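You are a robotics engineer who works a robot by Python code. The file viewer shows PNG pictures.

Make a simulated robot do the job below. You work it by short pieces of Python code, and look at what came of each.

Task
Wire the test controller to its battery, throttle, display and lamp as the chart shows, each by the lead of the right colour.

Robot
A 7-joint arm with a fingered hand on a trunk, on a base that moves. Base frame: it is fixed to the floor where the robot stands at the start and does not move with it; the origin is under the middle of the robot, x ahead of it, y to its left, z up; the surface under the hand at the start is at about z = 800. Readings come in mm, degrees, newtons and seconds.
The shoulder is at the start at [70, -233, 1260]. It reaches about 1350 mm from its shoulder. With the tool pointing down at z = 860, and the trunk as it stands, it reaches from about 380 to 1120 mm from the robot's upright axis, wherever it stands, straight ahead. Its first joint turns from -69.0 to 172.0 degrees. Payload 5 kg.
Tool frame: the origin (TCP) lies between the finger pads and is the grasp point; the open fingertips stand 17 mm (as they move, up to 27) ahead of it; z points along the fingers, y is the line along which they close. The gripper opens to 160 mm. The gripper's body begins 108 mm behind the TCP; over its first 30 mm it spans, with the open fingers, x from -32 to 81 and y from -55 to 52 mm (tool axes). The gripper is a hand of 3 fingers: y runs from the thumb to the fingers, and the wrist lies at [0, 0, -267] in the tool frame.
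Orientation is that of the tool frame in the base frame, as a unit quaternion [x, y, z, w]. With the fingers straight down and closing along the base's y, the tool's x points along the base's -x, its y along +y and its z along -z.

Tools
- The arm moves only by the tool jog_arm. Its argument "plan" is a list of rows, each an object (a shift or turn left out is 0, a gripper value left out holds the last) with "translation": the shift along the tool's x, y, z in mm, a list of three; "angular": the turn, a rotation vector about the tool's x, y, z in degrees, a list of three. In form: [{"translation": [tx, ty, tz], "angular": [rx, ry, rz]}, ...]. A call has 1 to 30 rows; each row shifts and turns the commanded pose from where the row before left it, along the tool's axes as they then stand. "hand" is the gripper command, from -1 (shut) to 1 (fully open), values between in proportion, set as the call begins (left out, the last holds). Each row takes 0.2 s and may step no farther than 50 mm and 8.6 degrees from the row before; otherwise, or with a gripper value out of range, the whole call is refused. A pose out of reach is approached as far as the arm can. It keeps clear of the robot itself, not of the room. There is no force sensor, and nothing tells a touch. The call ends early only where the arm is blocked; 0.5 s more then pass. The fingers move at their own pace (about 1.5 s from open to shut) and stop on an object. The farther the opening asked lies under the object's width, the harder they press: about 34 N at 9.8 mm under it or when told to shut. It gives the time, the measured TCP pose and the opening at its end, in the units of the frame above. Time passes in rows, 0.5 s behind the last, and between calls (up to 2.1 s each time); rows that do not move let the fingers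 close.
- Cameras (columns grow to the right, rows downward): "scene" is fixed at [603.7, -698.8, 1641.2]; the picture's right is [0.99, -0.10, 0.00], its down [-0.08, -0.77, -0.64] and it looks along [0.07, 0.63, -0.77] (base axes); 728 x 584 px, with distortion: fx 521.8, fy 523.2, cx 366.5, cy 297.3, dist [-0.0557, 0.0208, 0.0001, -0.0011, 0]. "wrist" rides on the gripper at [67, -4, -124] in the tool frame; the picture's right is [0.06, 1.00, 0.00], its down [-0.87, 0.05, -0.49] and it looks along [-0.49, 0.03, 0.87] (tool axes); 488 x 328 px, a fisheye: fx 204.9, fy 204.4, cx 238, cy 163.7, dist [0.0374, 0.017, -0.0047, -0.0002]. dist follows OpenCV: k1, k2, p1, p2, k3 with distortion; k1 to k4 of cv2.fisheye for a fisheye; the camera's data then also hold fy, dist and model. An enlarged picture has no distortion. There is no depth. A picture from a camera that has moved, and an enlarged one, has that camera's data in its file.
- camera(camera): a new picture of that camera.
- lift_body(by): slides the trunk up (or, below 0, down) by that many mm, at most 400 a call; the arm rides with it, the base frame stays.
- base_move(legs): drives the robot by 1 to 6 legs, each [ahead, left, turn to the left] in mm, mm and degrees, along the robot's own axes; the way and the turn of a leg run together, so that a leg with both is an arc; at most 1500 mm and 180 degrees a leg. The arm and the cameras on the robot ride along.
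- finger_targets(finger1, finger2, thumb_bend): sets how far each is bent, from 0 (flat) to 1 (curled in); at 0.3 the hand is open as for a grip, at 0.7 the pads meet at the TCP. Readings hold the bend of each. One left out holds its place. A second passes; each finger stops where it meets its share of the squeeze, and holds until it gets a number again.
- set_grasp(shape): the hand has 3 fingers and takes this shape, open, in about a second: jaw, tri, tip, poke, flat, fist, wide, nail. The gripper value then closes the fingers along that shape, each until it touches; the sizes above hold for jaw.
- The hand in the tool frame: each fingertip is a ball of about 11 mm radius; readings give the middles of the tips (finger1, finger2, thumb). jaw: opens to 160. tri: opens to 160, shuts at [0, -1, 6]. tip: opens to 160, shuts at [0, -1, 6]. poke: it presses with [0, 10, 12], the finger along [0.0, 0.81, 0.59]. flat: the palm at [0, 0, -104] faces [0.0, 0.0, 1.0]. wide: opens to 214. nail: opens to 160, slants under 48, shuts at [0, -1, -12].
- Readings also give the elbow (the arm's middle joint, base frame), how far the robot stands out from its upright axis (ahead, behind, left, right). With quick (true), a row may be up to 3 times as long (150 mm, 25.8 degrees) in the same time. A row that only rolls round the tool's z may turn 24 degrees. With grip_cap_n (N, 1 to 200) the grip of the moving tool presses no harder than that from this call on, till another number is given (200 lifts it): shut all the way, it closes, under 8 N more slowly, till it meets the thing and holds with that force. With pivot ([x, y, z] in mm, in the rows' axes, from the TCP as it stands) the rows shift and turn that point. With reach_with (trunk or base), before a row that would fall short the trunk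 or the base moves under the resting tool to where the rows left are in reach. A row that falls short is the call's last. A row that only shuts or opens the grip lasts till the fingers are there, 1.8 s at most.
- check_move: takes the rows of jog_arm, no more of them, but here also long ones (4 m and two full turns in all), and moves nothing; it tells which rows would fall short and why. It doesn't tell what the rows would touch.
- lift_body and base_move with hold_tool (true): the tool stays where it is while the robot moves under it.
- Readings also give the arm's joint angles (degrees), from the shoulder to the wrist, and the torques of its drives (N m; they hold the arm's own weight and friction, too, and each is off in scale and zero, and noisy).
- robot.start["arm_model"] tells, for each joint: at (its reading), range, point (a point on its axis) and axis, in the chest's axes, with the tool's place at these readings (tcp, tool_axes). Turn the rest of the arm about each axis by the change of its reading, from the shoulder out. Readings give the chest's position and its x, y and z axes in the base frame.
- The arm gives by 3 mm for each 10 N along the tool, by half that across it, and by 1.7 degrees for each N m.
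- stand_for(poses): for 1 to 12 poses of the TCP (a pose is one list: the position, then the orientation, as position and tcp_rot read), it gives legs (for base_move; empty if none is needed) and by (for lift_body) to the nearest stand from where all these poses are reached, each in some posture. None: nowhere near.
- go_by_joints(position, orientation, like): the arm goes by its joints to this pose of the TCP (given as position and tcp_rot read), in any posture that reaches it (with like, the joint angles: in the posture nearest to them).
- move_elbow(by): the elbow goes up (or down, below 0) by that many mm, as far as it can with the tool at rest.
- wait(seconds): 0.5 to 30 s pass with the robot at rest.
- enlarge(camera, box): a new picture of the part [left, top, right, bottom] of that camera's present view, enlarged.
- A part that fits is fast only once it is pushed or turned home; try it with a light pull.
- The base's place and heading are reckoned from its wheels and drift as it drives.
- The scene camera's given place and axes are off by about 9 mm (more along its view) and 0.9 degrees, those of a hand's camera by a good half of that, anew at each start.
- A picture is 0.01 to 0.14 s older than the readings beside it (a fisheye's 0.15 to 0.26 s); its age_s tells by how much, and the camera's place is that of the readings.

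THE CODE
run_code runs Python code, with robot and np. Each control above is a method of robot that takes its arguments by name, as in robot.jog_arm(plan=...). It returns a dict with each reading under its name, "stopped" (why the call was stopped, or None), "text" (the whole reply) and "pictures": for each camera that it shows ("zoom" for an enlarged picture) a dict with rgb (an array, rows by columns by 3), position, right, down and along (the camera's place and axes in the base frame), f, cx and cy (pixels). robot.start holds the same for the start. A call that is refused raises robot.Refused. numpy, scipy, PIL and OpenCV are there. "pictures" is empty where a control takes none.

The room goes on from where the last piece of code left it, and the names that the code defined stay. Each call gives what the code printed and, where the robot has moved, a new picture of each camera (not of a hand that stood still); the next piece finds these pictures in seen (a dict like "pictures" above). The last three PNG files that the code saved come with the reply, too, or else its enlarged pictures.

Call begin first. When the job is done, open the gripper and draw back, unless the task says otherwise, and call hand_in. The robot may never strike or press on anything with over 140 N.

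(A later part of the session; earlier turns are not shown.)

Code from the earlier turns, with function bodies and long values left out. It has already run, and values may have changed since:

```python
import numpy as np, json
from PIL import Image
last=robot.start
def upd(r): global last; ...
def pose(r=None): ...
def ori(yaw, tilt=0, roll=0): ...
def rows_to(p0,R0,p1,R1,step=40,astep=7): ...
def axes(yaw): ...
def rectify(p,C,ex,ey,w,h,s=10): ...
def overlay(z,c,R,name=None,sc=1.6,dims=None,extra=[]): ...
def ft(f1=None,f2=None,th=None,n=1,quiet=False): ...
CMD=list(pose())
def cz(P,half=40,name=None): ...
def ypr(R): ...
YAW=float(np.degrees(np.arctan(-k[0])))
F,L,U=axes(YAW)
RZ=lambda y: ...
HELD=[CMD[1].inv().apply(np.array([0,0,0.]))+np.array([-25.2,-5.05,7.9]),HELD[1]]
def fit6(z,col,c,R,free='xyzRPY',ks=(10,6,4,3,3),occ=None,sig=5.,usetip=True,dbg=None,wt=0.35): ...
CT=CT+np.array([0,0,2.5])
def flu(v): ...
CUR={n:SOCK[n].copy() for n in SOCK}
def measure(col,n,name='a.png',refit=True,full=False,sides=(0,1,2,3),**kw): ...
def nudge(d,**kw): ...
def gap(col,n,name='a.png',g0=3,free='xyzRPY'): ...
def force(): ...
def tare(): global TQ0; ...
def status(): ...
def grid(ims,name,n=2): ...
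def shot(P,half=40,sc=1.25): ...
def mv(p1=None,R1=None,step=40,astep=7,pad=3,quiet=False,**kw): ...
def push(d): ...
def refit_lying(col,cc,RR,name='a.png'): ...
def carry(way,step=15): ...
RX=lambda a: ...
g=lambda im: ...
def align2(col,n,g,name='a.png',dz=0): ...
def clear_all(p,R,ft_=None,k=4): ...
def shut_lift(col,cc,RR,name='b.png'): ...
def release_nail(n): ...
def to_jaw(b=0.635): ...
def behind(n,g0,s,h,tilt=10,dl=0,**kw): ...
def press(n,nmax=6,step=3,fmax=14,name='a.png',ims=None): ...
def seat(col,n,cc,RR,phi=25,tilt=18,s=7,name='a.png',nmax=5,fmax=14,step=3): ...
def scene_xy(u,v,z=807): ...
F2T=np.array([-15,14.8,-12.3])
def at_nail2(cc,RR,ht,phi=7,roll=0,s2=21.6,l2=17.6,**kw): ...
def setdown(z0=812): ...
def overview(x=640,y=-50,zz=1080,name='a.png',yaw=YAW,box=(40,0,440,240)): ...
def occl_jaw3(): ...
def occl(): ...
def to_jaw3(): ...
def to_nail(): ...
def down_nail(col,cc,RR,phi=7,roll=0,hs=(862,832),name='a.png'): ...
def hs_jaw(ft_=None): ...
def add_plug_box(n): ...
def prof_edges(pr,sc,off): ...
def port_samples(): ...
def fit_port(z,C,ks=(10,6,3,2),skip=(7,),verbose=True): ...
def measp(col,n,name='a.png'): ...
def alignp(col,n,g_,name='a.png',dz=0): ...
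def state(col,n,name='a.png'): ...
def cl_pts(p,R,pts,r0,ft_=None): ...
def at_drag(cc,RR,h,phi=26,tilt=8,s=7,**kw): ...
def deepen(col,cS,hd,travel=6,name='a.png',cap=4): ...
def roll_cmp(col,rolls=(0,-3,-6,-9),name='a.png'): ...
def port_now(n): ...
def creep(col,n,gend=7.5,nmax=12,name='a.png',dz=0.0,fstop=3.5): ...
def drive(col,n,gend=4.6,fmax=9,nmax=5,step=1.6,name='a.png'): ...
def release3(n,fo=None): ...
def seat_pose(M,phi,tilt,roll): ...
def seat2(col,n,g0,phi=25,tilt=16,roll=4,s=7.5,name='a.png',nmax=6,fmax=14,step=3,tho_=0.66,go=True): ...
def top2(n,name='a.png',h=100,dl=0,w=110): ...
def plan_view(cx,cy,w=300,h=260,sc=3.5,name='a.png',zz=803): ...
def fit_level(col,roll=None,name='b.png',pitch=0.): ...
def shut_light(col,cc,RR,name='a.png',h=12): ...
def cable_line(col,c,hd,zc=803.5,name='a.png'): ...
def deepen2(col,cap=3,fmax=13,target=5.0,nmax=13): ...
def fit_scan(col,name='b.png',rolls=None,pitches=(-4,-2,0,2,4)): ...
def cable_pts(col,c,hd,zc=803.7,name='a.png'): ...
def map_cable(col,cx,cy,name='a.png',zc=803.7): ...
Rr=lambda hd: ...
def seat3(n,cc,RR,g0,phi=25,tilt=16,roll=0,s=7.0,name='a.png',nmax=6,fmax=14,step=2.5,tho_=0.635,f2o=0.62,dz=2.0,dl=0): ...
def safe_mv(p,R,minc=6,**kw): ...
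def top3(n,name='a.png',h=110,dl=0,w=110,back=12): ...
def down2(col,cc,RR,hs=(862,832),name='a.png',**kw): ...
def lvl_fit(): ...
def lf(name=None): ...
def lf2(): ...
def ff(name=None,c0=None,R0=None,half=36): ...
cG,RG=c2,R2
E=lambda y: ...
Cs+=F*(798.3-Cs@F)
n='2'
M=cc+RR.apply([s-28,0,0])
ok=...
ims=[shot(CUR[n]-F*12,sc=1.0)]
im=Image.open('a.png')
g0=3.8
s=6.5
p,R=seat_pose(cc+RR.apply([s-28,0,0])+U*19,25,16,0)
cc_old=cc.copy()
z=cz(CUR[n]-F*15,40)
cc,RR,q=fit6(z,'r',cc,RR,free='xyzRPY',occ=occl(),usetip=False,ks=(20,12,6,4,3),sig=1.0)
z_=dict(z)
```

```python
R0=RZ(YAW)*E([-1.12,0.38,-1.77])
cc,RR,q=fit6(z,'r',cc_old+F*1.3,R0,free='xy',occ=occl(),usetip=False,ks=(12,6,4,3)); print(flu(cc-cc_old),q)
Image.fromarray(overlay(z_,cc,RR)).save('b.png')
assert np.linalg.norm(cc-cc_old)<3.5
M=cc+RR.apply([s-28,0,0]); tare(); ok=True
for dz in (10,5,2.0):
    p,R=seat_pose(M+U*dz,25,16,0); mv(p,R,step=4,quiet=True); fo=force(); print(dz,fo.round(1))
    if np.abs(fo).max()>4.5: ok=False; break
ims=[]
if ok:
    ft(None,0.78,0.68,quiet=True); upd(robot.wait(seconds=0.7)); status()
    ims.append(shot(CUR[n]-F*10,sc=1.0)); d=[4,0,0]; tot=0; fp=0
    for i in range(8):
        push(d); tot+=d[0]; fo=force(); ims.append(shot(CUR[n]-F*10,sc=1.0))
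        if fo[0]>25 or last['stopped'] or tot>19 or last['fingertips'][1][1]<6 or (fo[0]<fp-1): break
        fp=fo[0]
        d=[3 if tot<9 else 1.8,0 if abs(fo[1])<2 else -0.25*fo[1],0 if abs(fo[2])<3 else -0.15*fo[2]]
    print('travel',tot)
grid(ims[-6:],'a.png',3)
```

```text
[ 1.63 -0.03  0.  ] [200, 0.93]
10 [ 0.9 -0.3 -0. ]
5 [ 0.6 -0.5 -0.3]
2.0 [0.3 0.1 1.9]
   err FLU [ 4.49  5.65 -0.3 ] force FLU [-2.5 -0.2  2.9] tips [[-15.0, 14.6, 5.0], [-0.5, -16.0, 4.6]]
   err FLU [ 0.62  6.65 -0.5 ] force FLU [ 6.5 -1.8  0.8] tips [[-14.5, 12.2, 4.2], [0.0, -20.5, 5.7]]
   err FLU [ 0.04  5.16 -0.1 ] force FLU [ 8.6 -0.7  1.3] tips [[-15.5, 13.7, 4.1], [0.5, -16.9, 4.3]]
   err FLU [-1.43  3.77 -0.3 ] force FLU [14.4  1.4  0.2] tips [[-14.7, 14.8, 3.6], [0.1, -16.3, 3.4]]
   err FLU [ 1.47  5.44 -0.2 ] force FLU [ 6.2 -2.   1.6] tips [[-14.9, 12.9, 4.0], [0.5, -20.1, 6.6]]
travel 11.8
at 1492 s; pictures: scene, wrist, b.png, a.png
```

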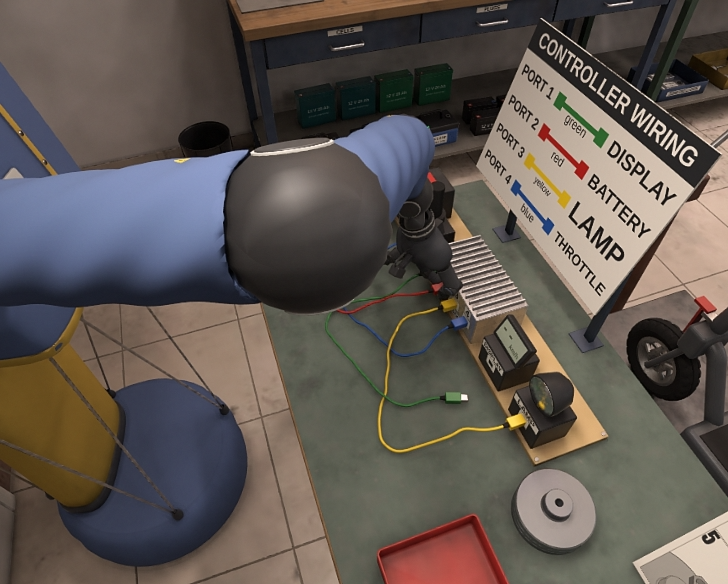

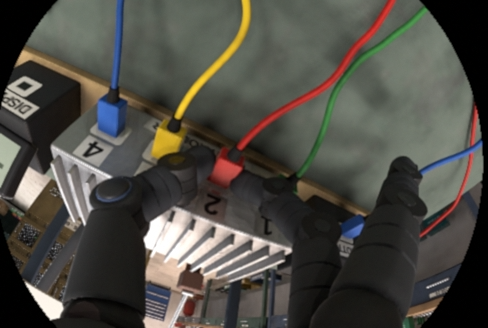

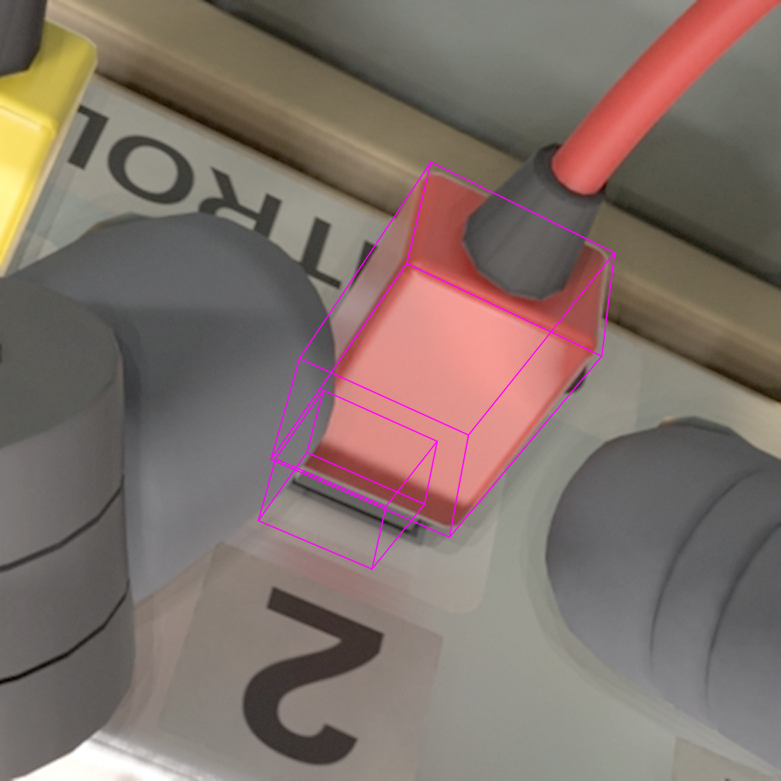

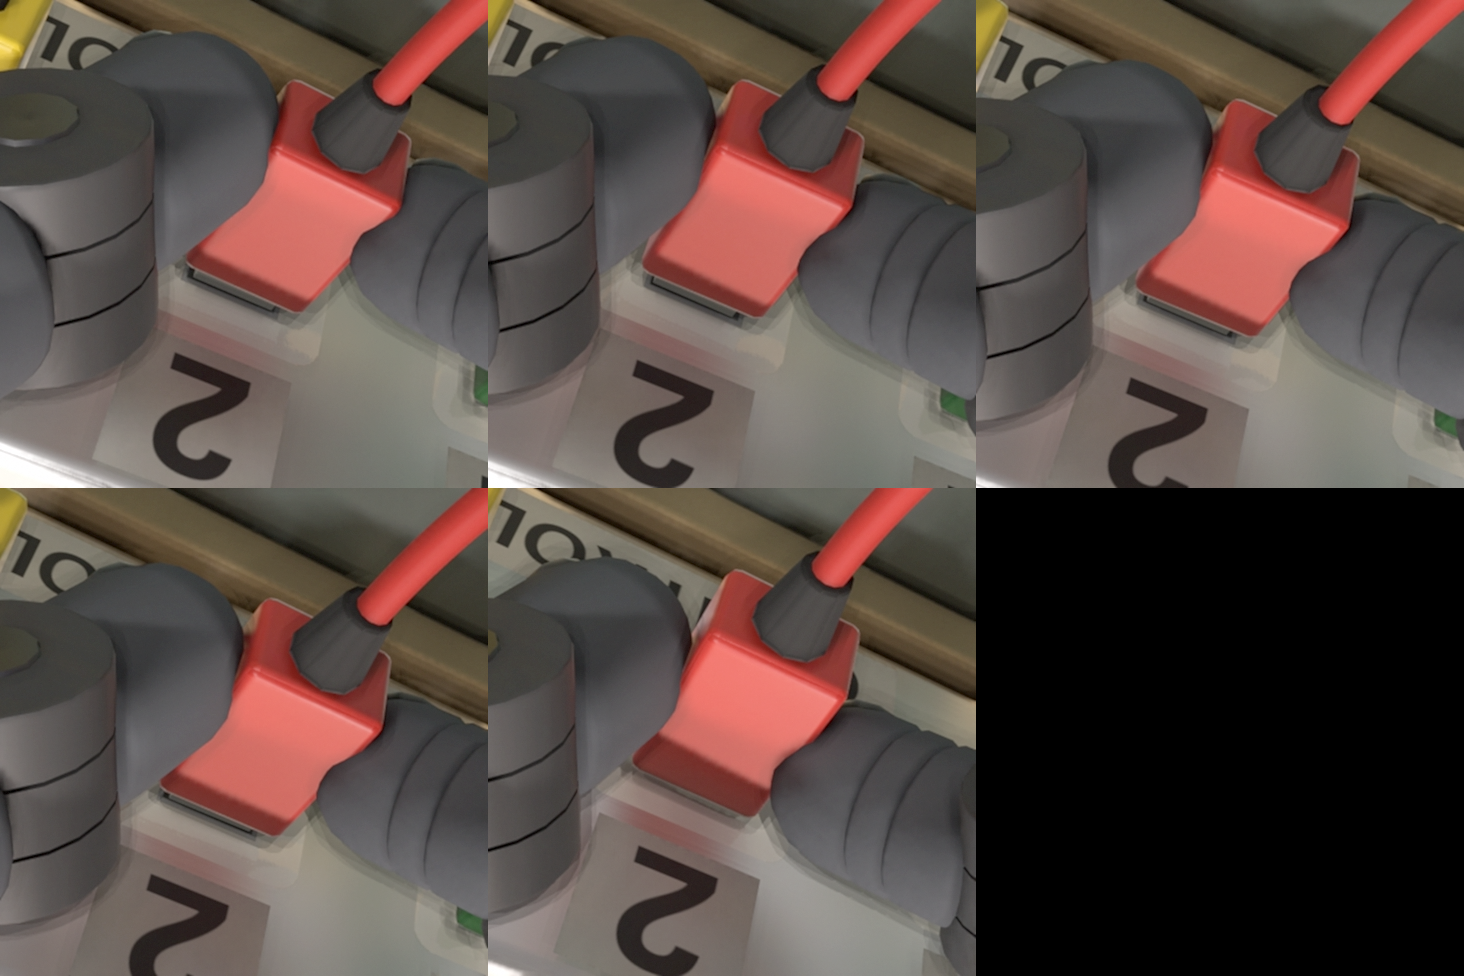

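```python
ims=[]
for i in range(3):
    push([1.8,0,0]); fo=force(); ims.append(shot(CUR[n]-F*10,sc=1.0))
    if fo[0]>13: break
push([-min(6,0.42*fo[0])-0.5,0,0]); ft(None,0.66,0.66,n=2,quiet=True); status()
nudge([-2,0,8],step=4,quiet=True); nudge([-5,0,10],step=6,quiet=True); ims.append(shot(CUR[n]-F*10,sc=1.0))
grid(ims,'b.png',len(ims) if len(ims)<4 else 2)
nudge([-25,0,35],step=15,quiet=True)
mv(CUR['2']-F*110+U*110-L*10,ori(YAW,0),quiet=True)
to_nail()
top3('2','a.png',h=115,dl=-15,w=170)
```

```text
err FLU [2.16 4.66 0.4 ] force FLU [ 5.6 -0.8  2. ] tips [[-15.0, 14.0, 4.3], [0.2, -17.5, 5.4]]
   err FLU [-0.53  5.69  1.5 ] force FLU [ 9.1 -1.5  0.7] tips [[-13.9, 13.3, 4.6], [0.4, -18.0, 6.9]]
   err FLU [-0.24  5.81 -0.5 ] force FLU [12.9  0.8  2.4] tips [[-14.9, 13.9, 3.4], [-0.1, -16.9, 5.5]]
   err FLU [ 4.59  5.97 -1.1 ] force FLU [-0.2 -2.4  2.9] tips [[-14.5, 12.9, 4.8], [0.2, -17.6, 6.0]]
   err FLU [1.57 5.34 0.2 ] force FLU [ 5.1 -2.4 -1. ] tips [[-15.0, 20.1, 1.8], [-0.2, -23.7, 5.7]]
at 1511 s; pictures: scene, wrist, b.png, a.png
```

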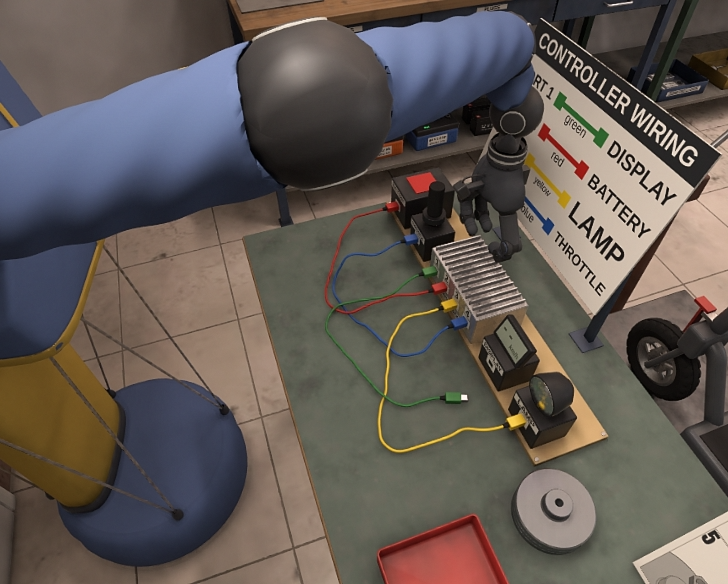

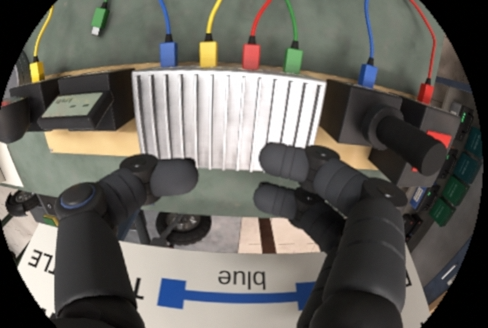

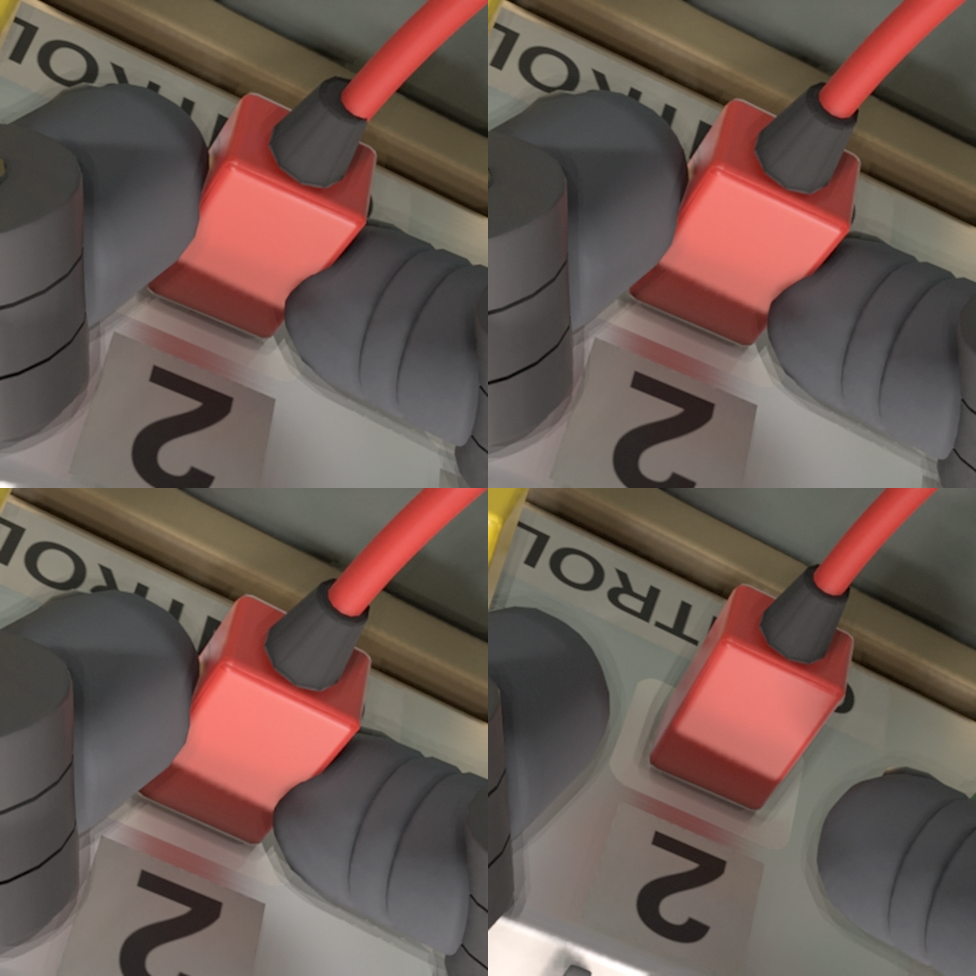

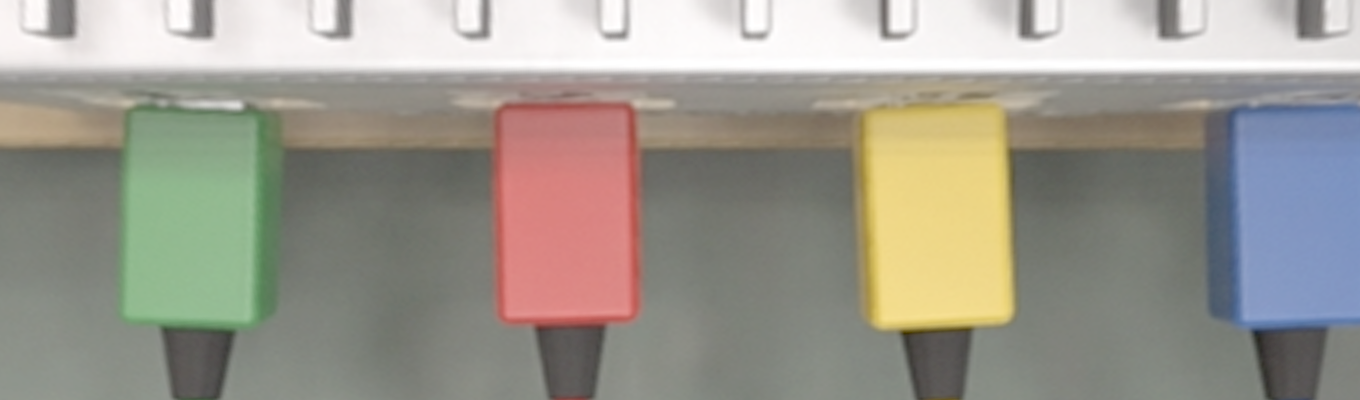

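```python
add_plug_box('2')
def look4(ns,name='a.png',h=115,back=12):
    ims=[]
    for k in ns:
        C=CUR[k]; R=ori(YAW,0); p=C-F*back-R.apply(CT); p[2]=C[2]+h; safe_mv(p,R)
        z=cz(C-F*10,36); im=rectify(z,C-F*13+U*6,-L,-F,32,40,12); ims.append(g(im))
    Image.fromarray(np.hstack(ims)).save(name)
look4('1234')
```

```text
at 1516 s; pictures: scene, wrist, a.png
```

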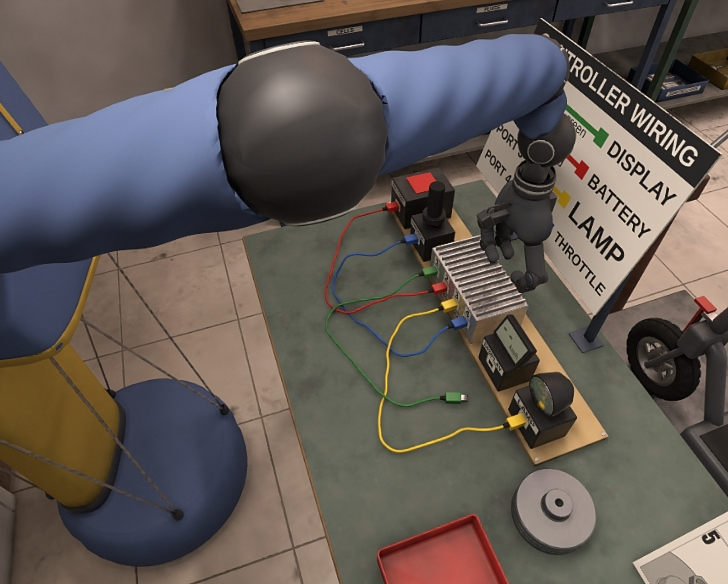

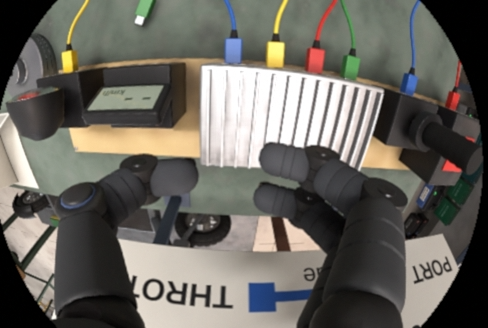

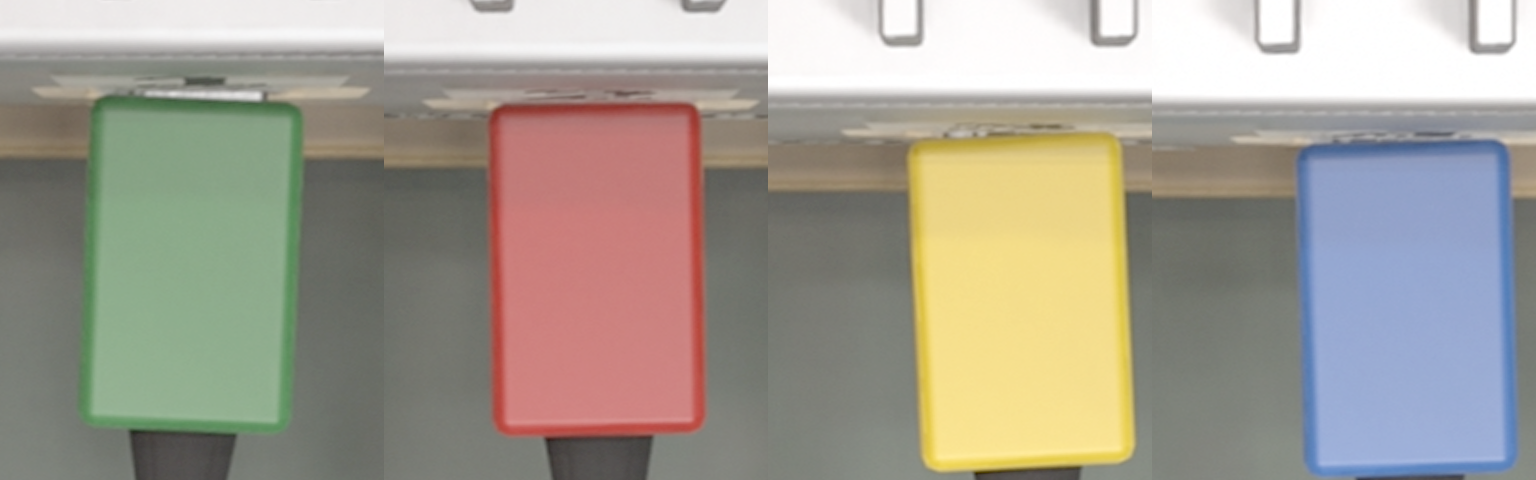

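```python
safe_mv(CUR['4']-F*90+U*120,ori(YAW,0))
safe_mv(np.array([800,-250,905.]),ori(0,0),step=25)
cG,RG=refit_lying('g',cG,RZ(-7),'b.png')
cG,RG=down_nail('g',cG,RG,roll=0,name='a.png')
```

```text
plug [ 812.13 -254.78  809.38] [-8.26 -1.43 -0.19] [251, 0.12]
!!! OFF TARGET [ 3.    7.42 -0.3 ] [0.23 0.23 0.35] clock: 1521.2
position: [796.1, -243.5, 849.4]
tcp_rot: [0.008, 1.0, 0.002, -0.002]
gripper_width: 36.0
shape: nail
bend: [0.66, 0.66, 0.51]
fingertips: [[14.6, 28.8, -11.3], [-14.7, 27.8, -12.3], [0.6, -29.4, -13.0]]
joint angles: [107.8, 35.5, -124.1, 98.6, -64.6, 10.8, 62.0]
joint torques: [50.53, -2.8, 18.06, -5.97, -0.75, 0.17, -0.23]
elbow: [528.3, -535.4, 1384.8]
joints allow a turn about t
Traceback (most recent call last):
  File "code124", line 17, in down_nail
    at_nail2(cc,RR,h,step=12 if h<840 else 25,astep=6,**kw); cc,RR=refit_lying(col,cc,RR,None)
    ~~~~~~~~^^^^^^^^^^^^^^^^^^^^^^^^^^^^^^^^^^^^^^^^^^^^^^^
  File "code120", line 7, in at_nail2
    mv(p,R,quiet=True,**kw)
    ~~^^^^^^^^^^^^^^^^^^^^^
  File "code56", line 3, in mv
    def mv(p1=None,R1=None,step=40,astep=7,pad=3,quiet=False,**kw): return _mv(p1,R1,step,astep,pad,quiet,**kw)
                                                                           ~~~^^^^^^^^^^^^^^^^^^^^^^^^^^^^^^^^^
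  File "code21", line 13, in mv
    print('!!! OFF TARGET',e,a,r['text'][:400]); CMD[:]=[p,R]; raise RuntimeError('off target')
                                                               ^^^^^^^^^^^^^^^^^^^^^^^^^^^^^^^^
RuntimeError: off target
at 1521 s; pictures: scene, wrist, b.png
```

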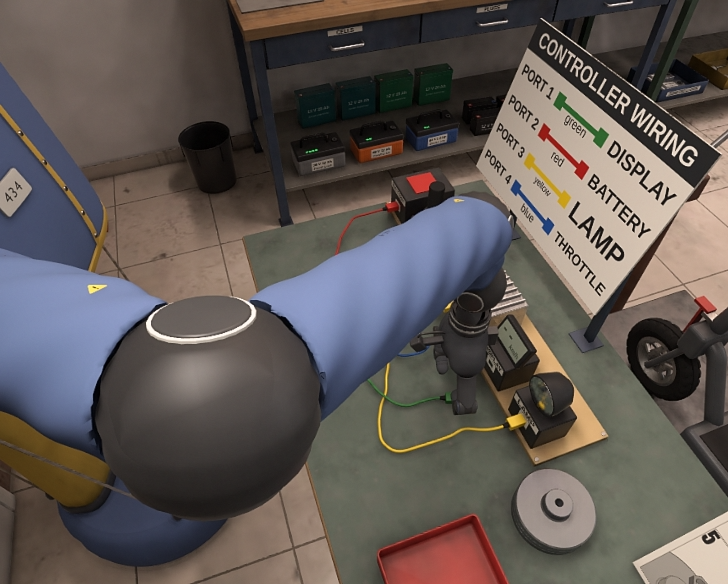

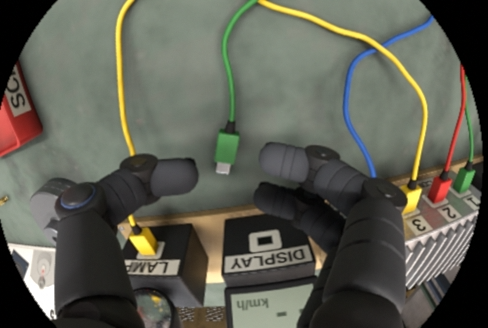

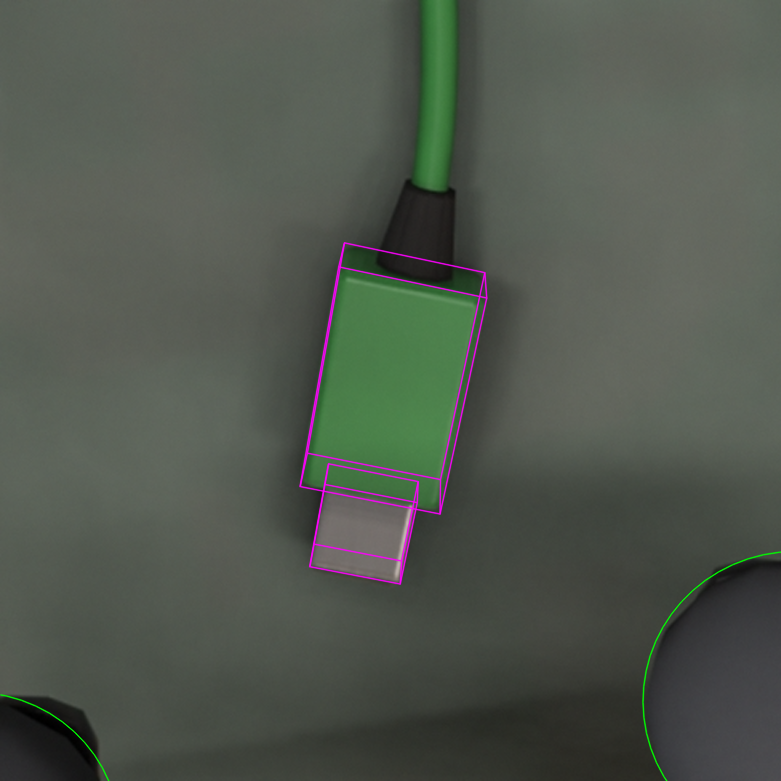

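```python
hd=ypr(RG)[0]; a_,l_=axes(hd)[:2]; P=cG+a_*(21.6-28)+l_*17.6; P[2]=862
R=RZ(hd)*ori(7,0); p=P-R.apply(F2T); print(p,CMD[0],CMD[0]-p,np.degrees((R.inv()*CMD[1]).as_rotvec()))
```

```text
[ 793.   -250.91  849.7 ] [ 796.1 -243.5  849.4] [ 3.1   7.41 -0.3 ] [-0.23  0.23 -0.35]
at 1521 s; pictures: none, as the robot has not moved
```

```python
CMD[:]=[p,R]
def _mv(p1=None,R1=None,step=40,astep=7,pad=0,quiet=False,**kw):
    p0,R0=CMD
    p1=p0.copy() if p1 is None else np.array(p1,float); R1=R0 if R1 is None else R1
    rows=rows_to(p0,R0,p1,R1,step,astep)+[{}]*pad
    while rows:
        r=upd(robot.jog_arm(plan=rows[:30],**kw)); rows=rows[30:]
        if r['stopped']: break
    CMD[:]=[p1,R1]
    p,R=pose(); e=p-p1; a=np.degrees((R*R1.inv()).as_rotvec())
    if r['stopped'] or np.linalg.norm(e)>12 or np.linalg.norm(a)>3:
        print('!!! OFF TARGET',e,a,r['text'][:400]); CMD[:]=[p,R]; raise RuntimeError('off target')
    if not quiet: print('cmd',p1,'err',e,a,'q',r['joint angles'])
    return r
cG,RG=down_nail('g',cG,RG,roll=0,name='a.png')
```

```text
plug [ 811.46 -255.78  808.14] [-8.3   0.47 -0.17] [248, 0.15]
plug [ 812.44 -254.41  808.59] [-8.27  0.78 -0.17] [249, 0.15]
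plug [ 812.34 -255.33  809.52] [-8.34  0.95 -0.36] [252, 0.16]
plug [ 811.93 -255.1   810.37] [-7.98  0.95 -0.43] [252, 0.17]
814.0 799.4 [ 0.  -0.5  1.9]
813.0 798.9 [ 0.7 -0.8 -0.2]
812.0 798.9 [-0.3 -0.5 -0.1]
811.0 798.5 [ 0.8 -0.2 -3.2]
plug [ 811.48 -255.68  809.66] [-8.09  0.69 -0.44] [252, 0.15]
tips s [-8.7 20.  11.1] lat [ 23.8  26.3 -22.8] below top [4.9 4.9 4.3]
at 1532 s; pictures: scene, wrist, a.png
```

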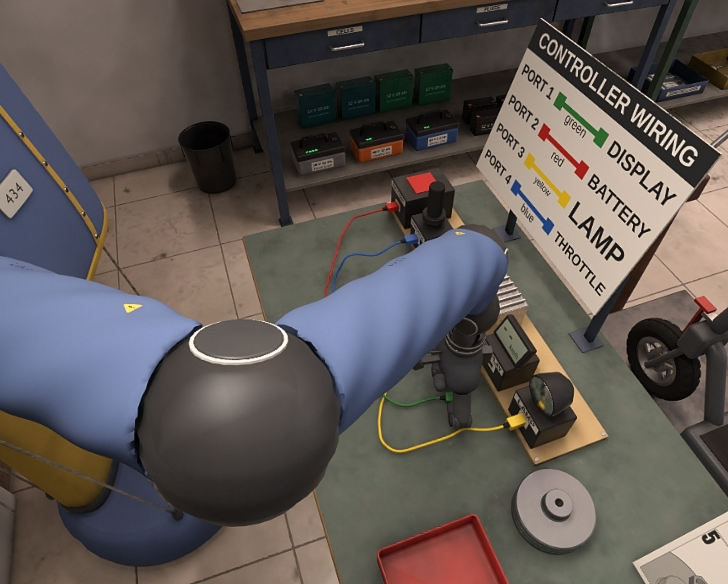

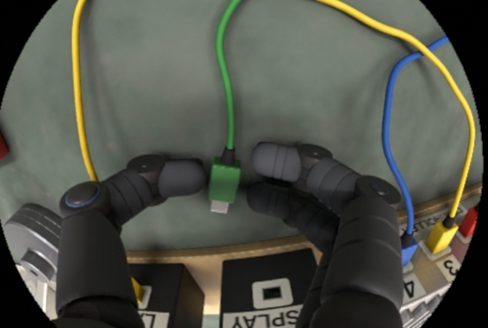

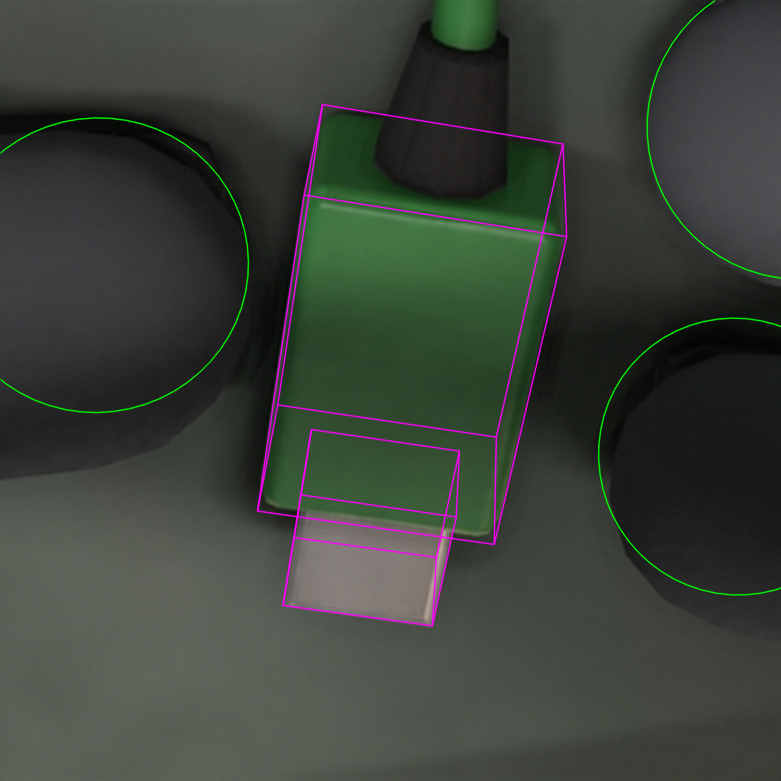

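```python
shut_lift('g',cG,RG,None); fit_level('g',name='b.png')
CUR['D']=CUR['D']-L*3
for gp in (50,16,10,7,4):
    Rt=RZ(YAW)*HELD[1].inv(); p=CUR['D']-F*gp-Rt.apply(HELD[0]); print(gp,clear_all(p,Rt,k=4))
carry([((812,-245,853),0),(CUR['D']-F*50,YAW)],step=10)
measure('g','D','a.png',refit=False,full=True)
```

```text
grip -1 [[14.9, 15.8, -12.1], [-15.2, 16.5, -12.3], [-0.1, -19.8, -13.0]] 15.2
[[15.1, 14.9, -12.2], [-15.0, 16.3, -11.5], [0.2, -19.0, -13.5]] [-0.2 -1.   0. ]
plug [ 811.84 -255.14  810.25] [-10.08   0.74  -0.95] [130, 0.18]
grip -1 [[15.3, 14.8, -12.5], [-15.1, 15.1, -12.1], [0.2, -19.0, -13.5]] 10.9
[[15.3, 14.8, -12.5], [-15.1, 15.1, -12.1], [0.2, -19.0, -13.5]]
plug [ 811.76 -254.75  834.25] [-9.44  0.75 -0.94] [123, 0.2] in tool [-18.93  -3.1  -10.85]
plug [ 812.11 -254.83  834.  ] [-9.61 -0.59 -0.96] [168, 0.18, 0.01, 0.09, 0.1] in tool [-19.28  -3.17 -10.6 ]
   f1/f2/th: s [-8.9 21.1 11.1] lat [ 12.5  17.4 -18.6] below top [4.  4.6 3.7] plug ypr [-9.61 -0.59 -0.96] hand ypr [-0.98  0.    0.  ]
1 [168, 0.48, 0.07, -0.04, 0.23] [-19.05  -2.91 -10.96] -8.16
0 [171, 0.31, 0.09, 0.04, 0.17] [-19.07  -3.02 -10.9 ] -8.37
-1 [167, 0.31, 0.11, 0.11, 0.12] [-19.16  -3.11 -10.76] -8.61
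-2 [165, 0.41, 0.1, 0.13, 0.11] [-19.06  -3.14 -10.87] -8.96
-3 [165, 0.55, 0.1, 0.16, 0.1] [-18.96  -3.17 -10.97] -9.29
-4 [163, 0.68, 0.1, 0.18, 0.1] [-18.88  -3.2  -11.05] -9.6
-5 [159, 0.83, 0.08, 0.2, 0.09] [-18.78  -3.23 -11.19] -9.9
-6 [150, 0.94, 0.05, 0.2, 0.11] [-18.67  -3.25 -11.33] -10.16
roll 0
   f1/f2/th: s [-8.6 21.4 11.3] lat [ 12.6  17.3 -18.6] below top [4.9 5.3 3.9] plug ypr [-9.36  0.    0.  ] hand ypr [-0.98  0.    0.  ]
50 [(44.1, 5, 8), (45.1, 13, 5), (46.1, 14, 5), (46.3, 15, 5)]
16 [(11.1, 13, 5), (12.1, 14, 5), (12.3, 15, 5), (15.5, 5, 8)]
10 [(5.1, 13, 5), (6.1, 14, 5), (6.3, 15, 5), (10.7, 2, 5)]
7 [(2.1, 13, 5), (3.1, 14, 5), (3.4, 15, 5), (7.9, 2, 5)]
4 [(-0.9, 13, 5), (0.1, 14, 5), (0.4, 15, 5), (5.2, 2, 5)]
at [ 823.03 -226.27  853.12] [108.1, 32.4, -126.2, 97.0, -62.4, 12.0, 40.9] err [ 2.01  5.37 -0.42] [[-15.1, 15.1, -12.1], [0.2, -19.0, -13.5]]
sock [ 868.67 -215.92  854.58] [(29, -0.15), (29, -0.13), (41, 0.1), (41, 0.15), (15, 0.91), (15, 1.02), (23, 1.65), (23, 0.26)]
front-socket FLU [-46.8    0.35  -1.46] nose [-33.8    0.35  -1.46] ypr [-0.  0.  0.]
at 1541 s; pictures: scene, wrist, b.png, a.png
```

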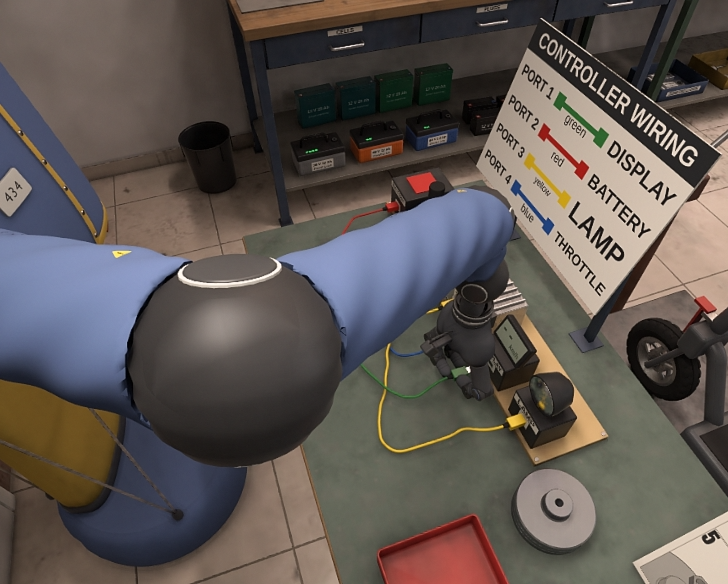

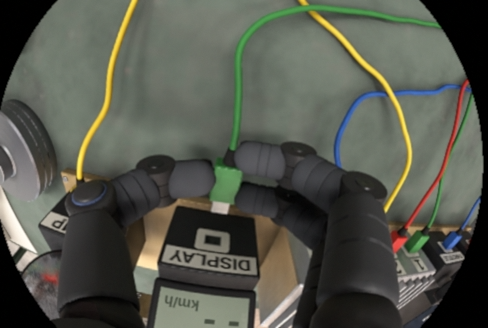

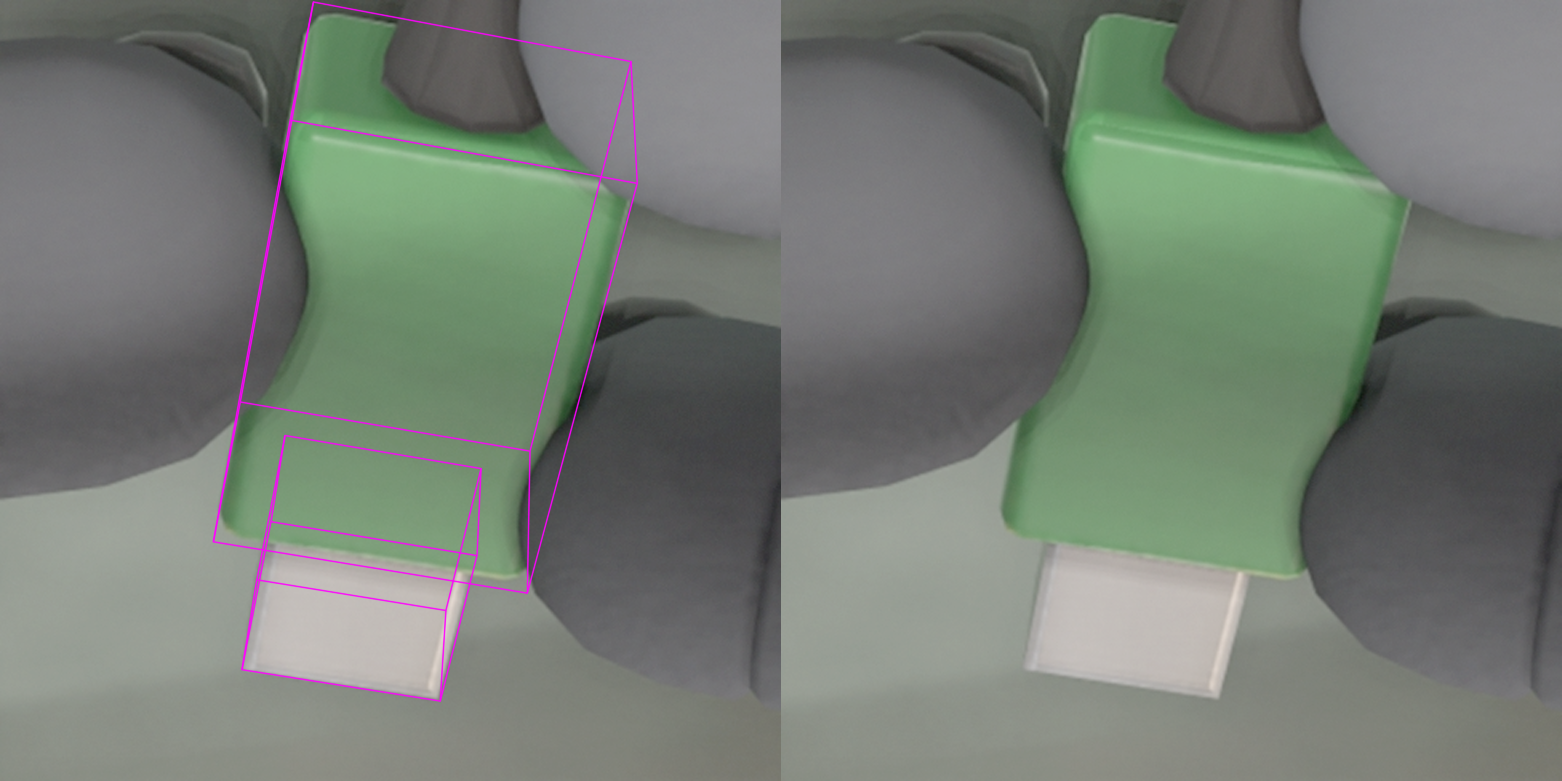

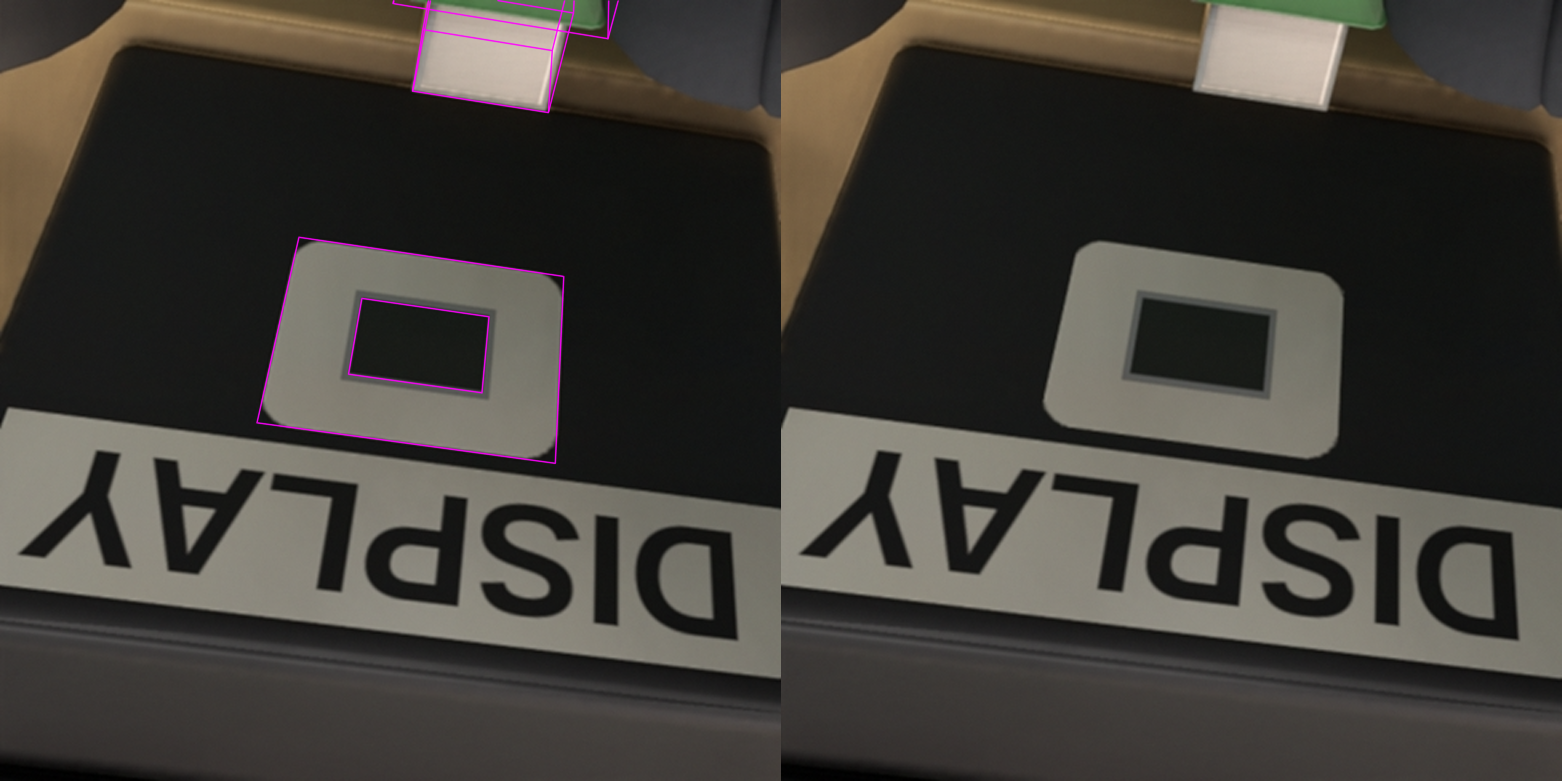

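```python
align2('g','D',28,None); align2('g','D',21,None); align2('g','D',16.5,'a.png')
```

```text
sock [ 868.71 -216.04  854.49] front-socket FLU [-28.01   0.13   0.09] pose err [ 2.38  5.63 -1.18]
sock [ 867.82 -215.61  855.28] front-socket FLU [-20.23  -0.62  -0.79] pose err [ 4.1   5.35 -1.09]
sock [ 867.7  -215.69  854.48] front-socket FLU [-16.37   0.05   0.8 ] pose err [3.8  4.85 0.02]
at 1545 s; pictures: scene, wrist, a.png
```

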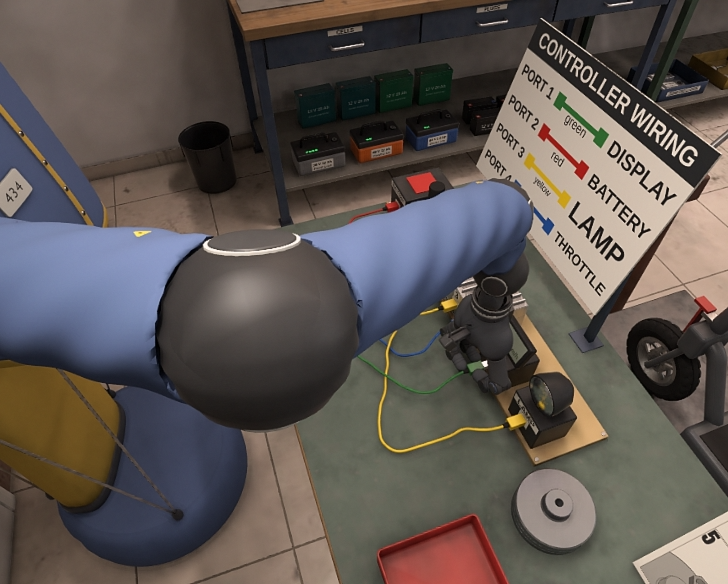

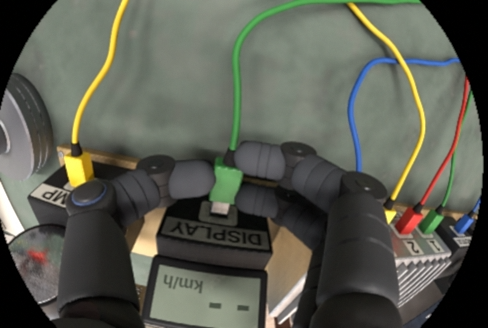

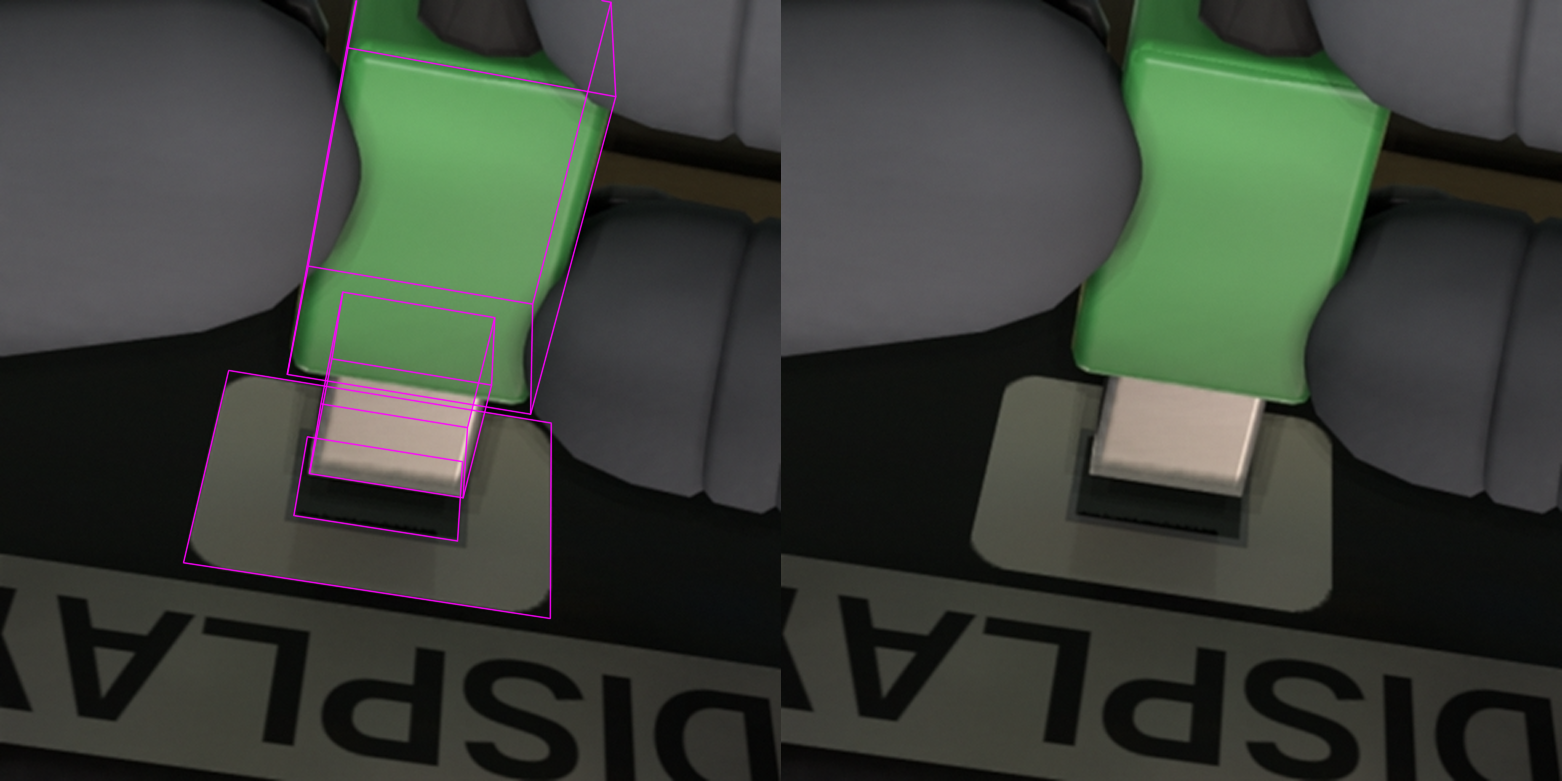

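```python
creep('g','D',fstop=4.5)
```

```text
gap 16.4 eL 0.05 eU 0.69 force [0. 0. 0.]
gap 15.7 eL 1.34 eU -0.46 force [ 0.4  0.2 -0.7]
gap 15.1 eL -0.13 eU -0.33 force [-0.1  0.4 -0.1]
gap 13.4 eL -0.23 eU 0.28 force [-0.2  0.1 -0.2]
gap 10.9 eL 0.37 eU 0.28 force [ 0.4 -0.3  1.6]
gap 9.8 eL -0.07 eU -0.66 force [ 1.5 -0.1  1.7]
gap 9.5 eL -0.12 eU -0.79 force [1.  0.3 1.8]
gap 9.5 eL -0.06 eU -0.12 force [ 1.1 -0.1  2.4]
gap 8.3 eL 0.21 eU 0.63 force [ 4.3 -0.2  1.6]
gap 5.6 eL 0.05 eU 0.37 force [4.4 0.  2.4]
at 1556 s; pictures: scene, wrist, a.png
```

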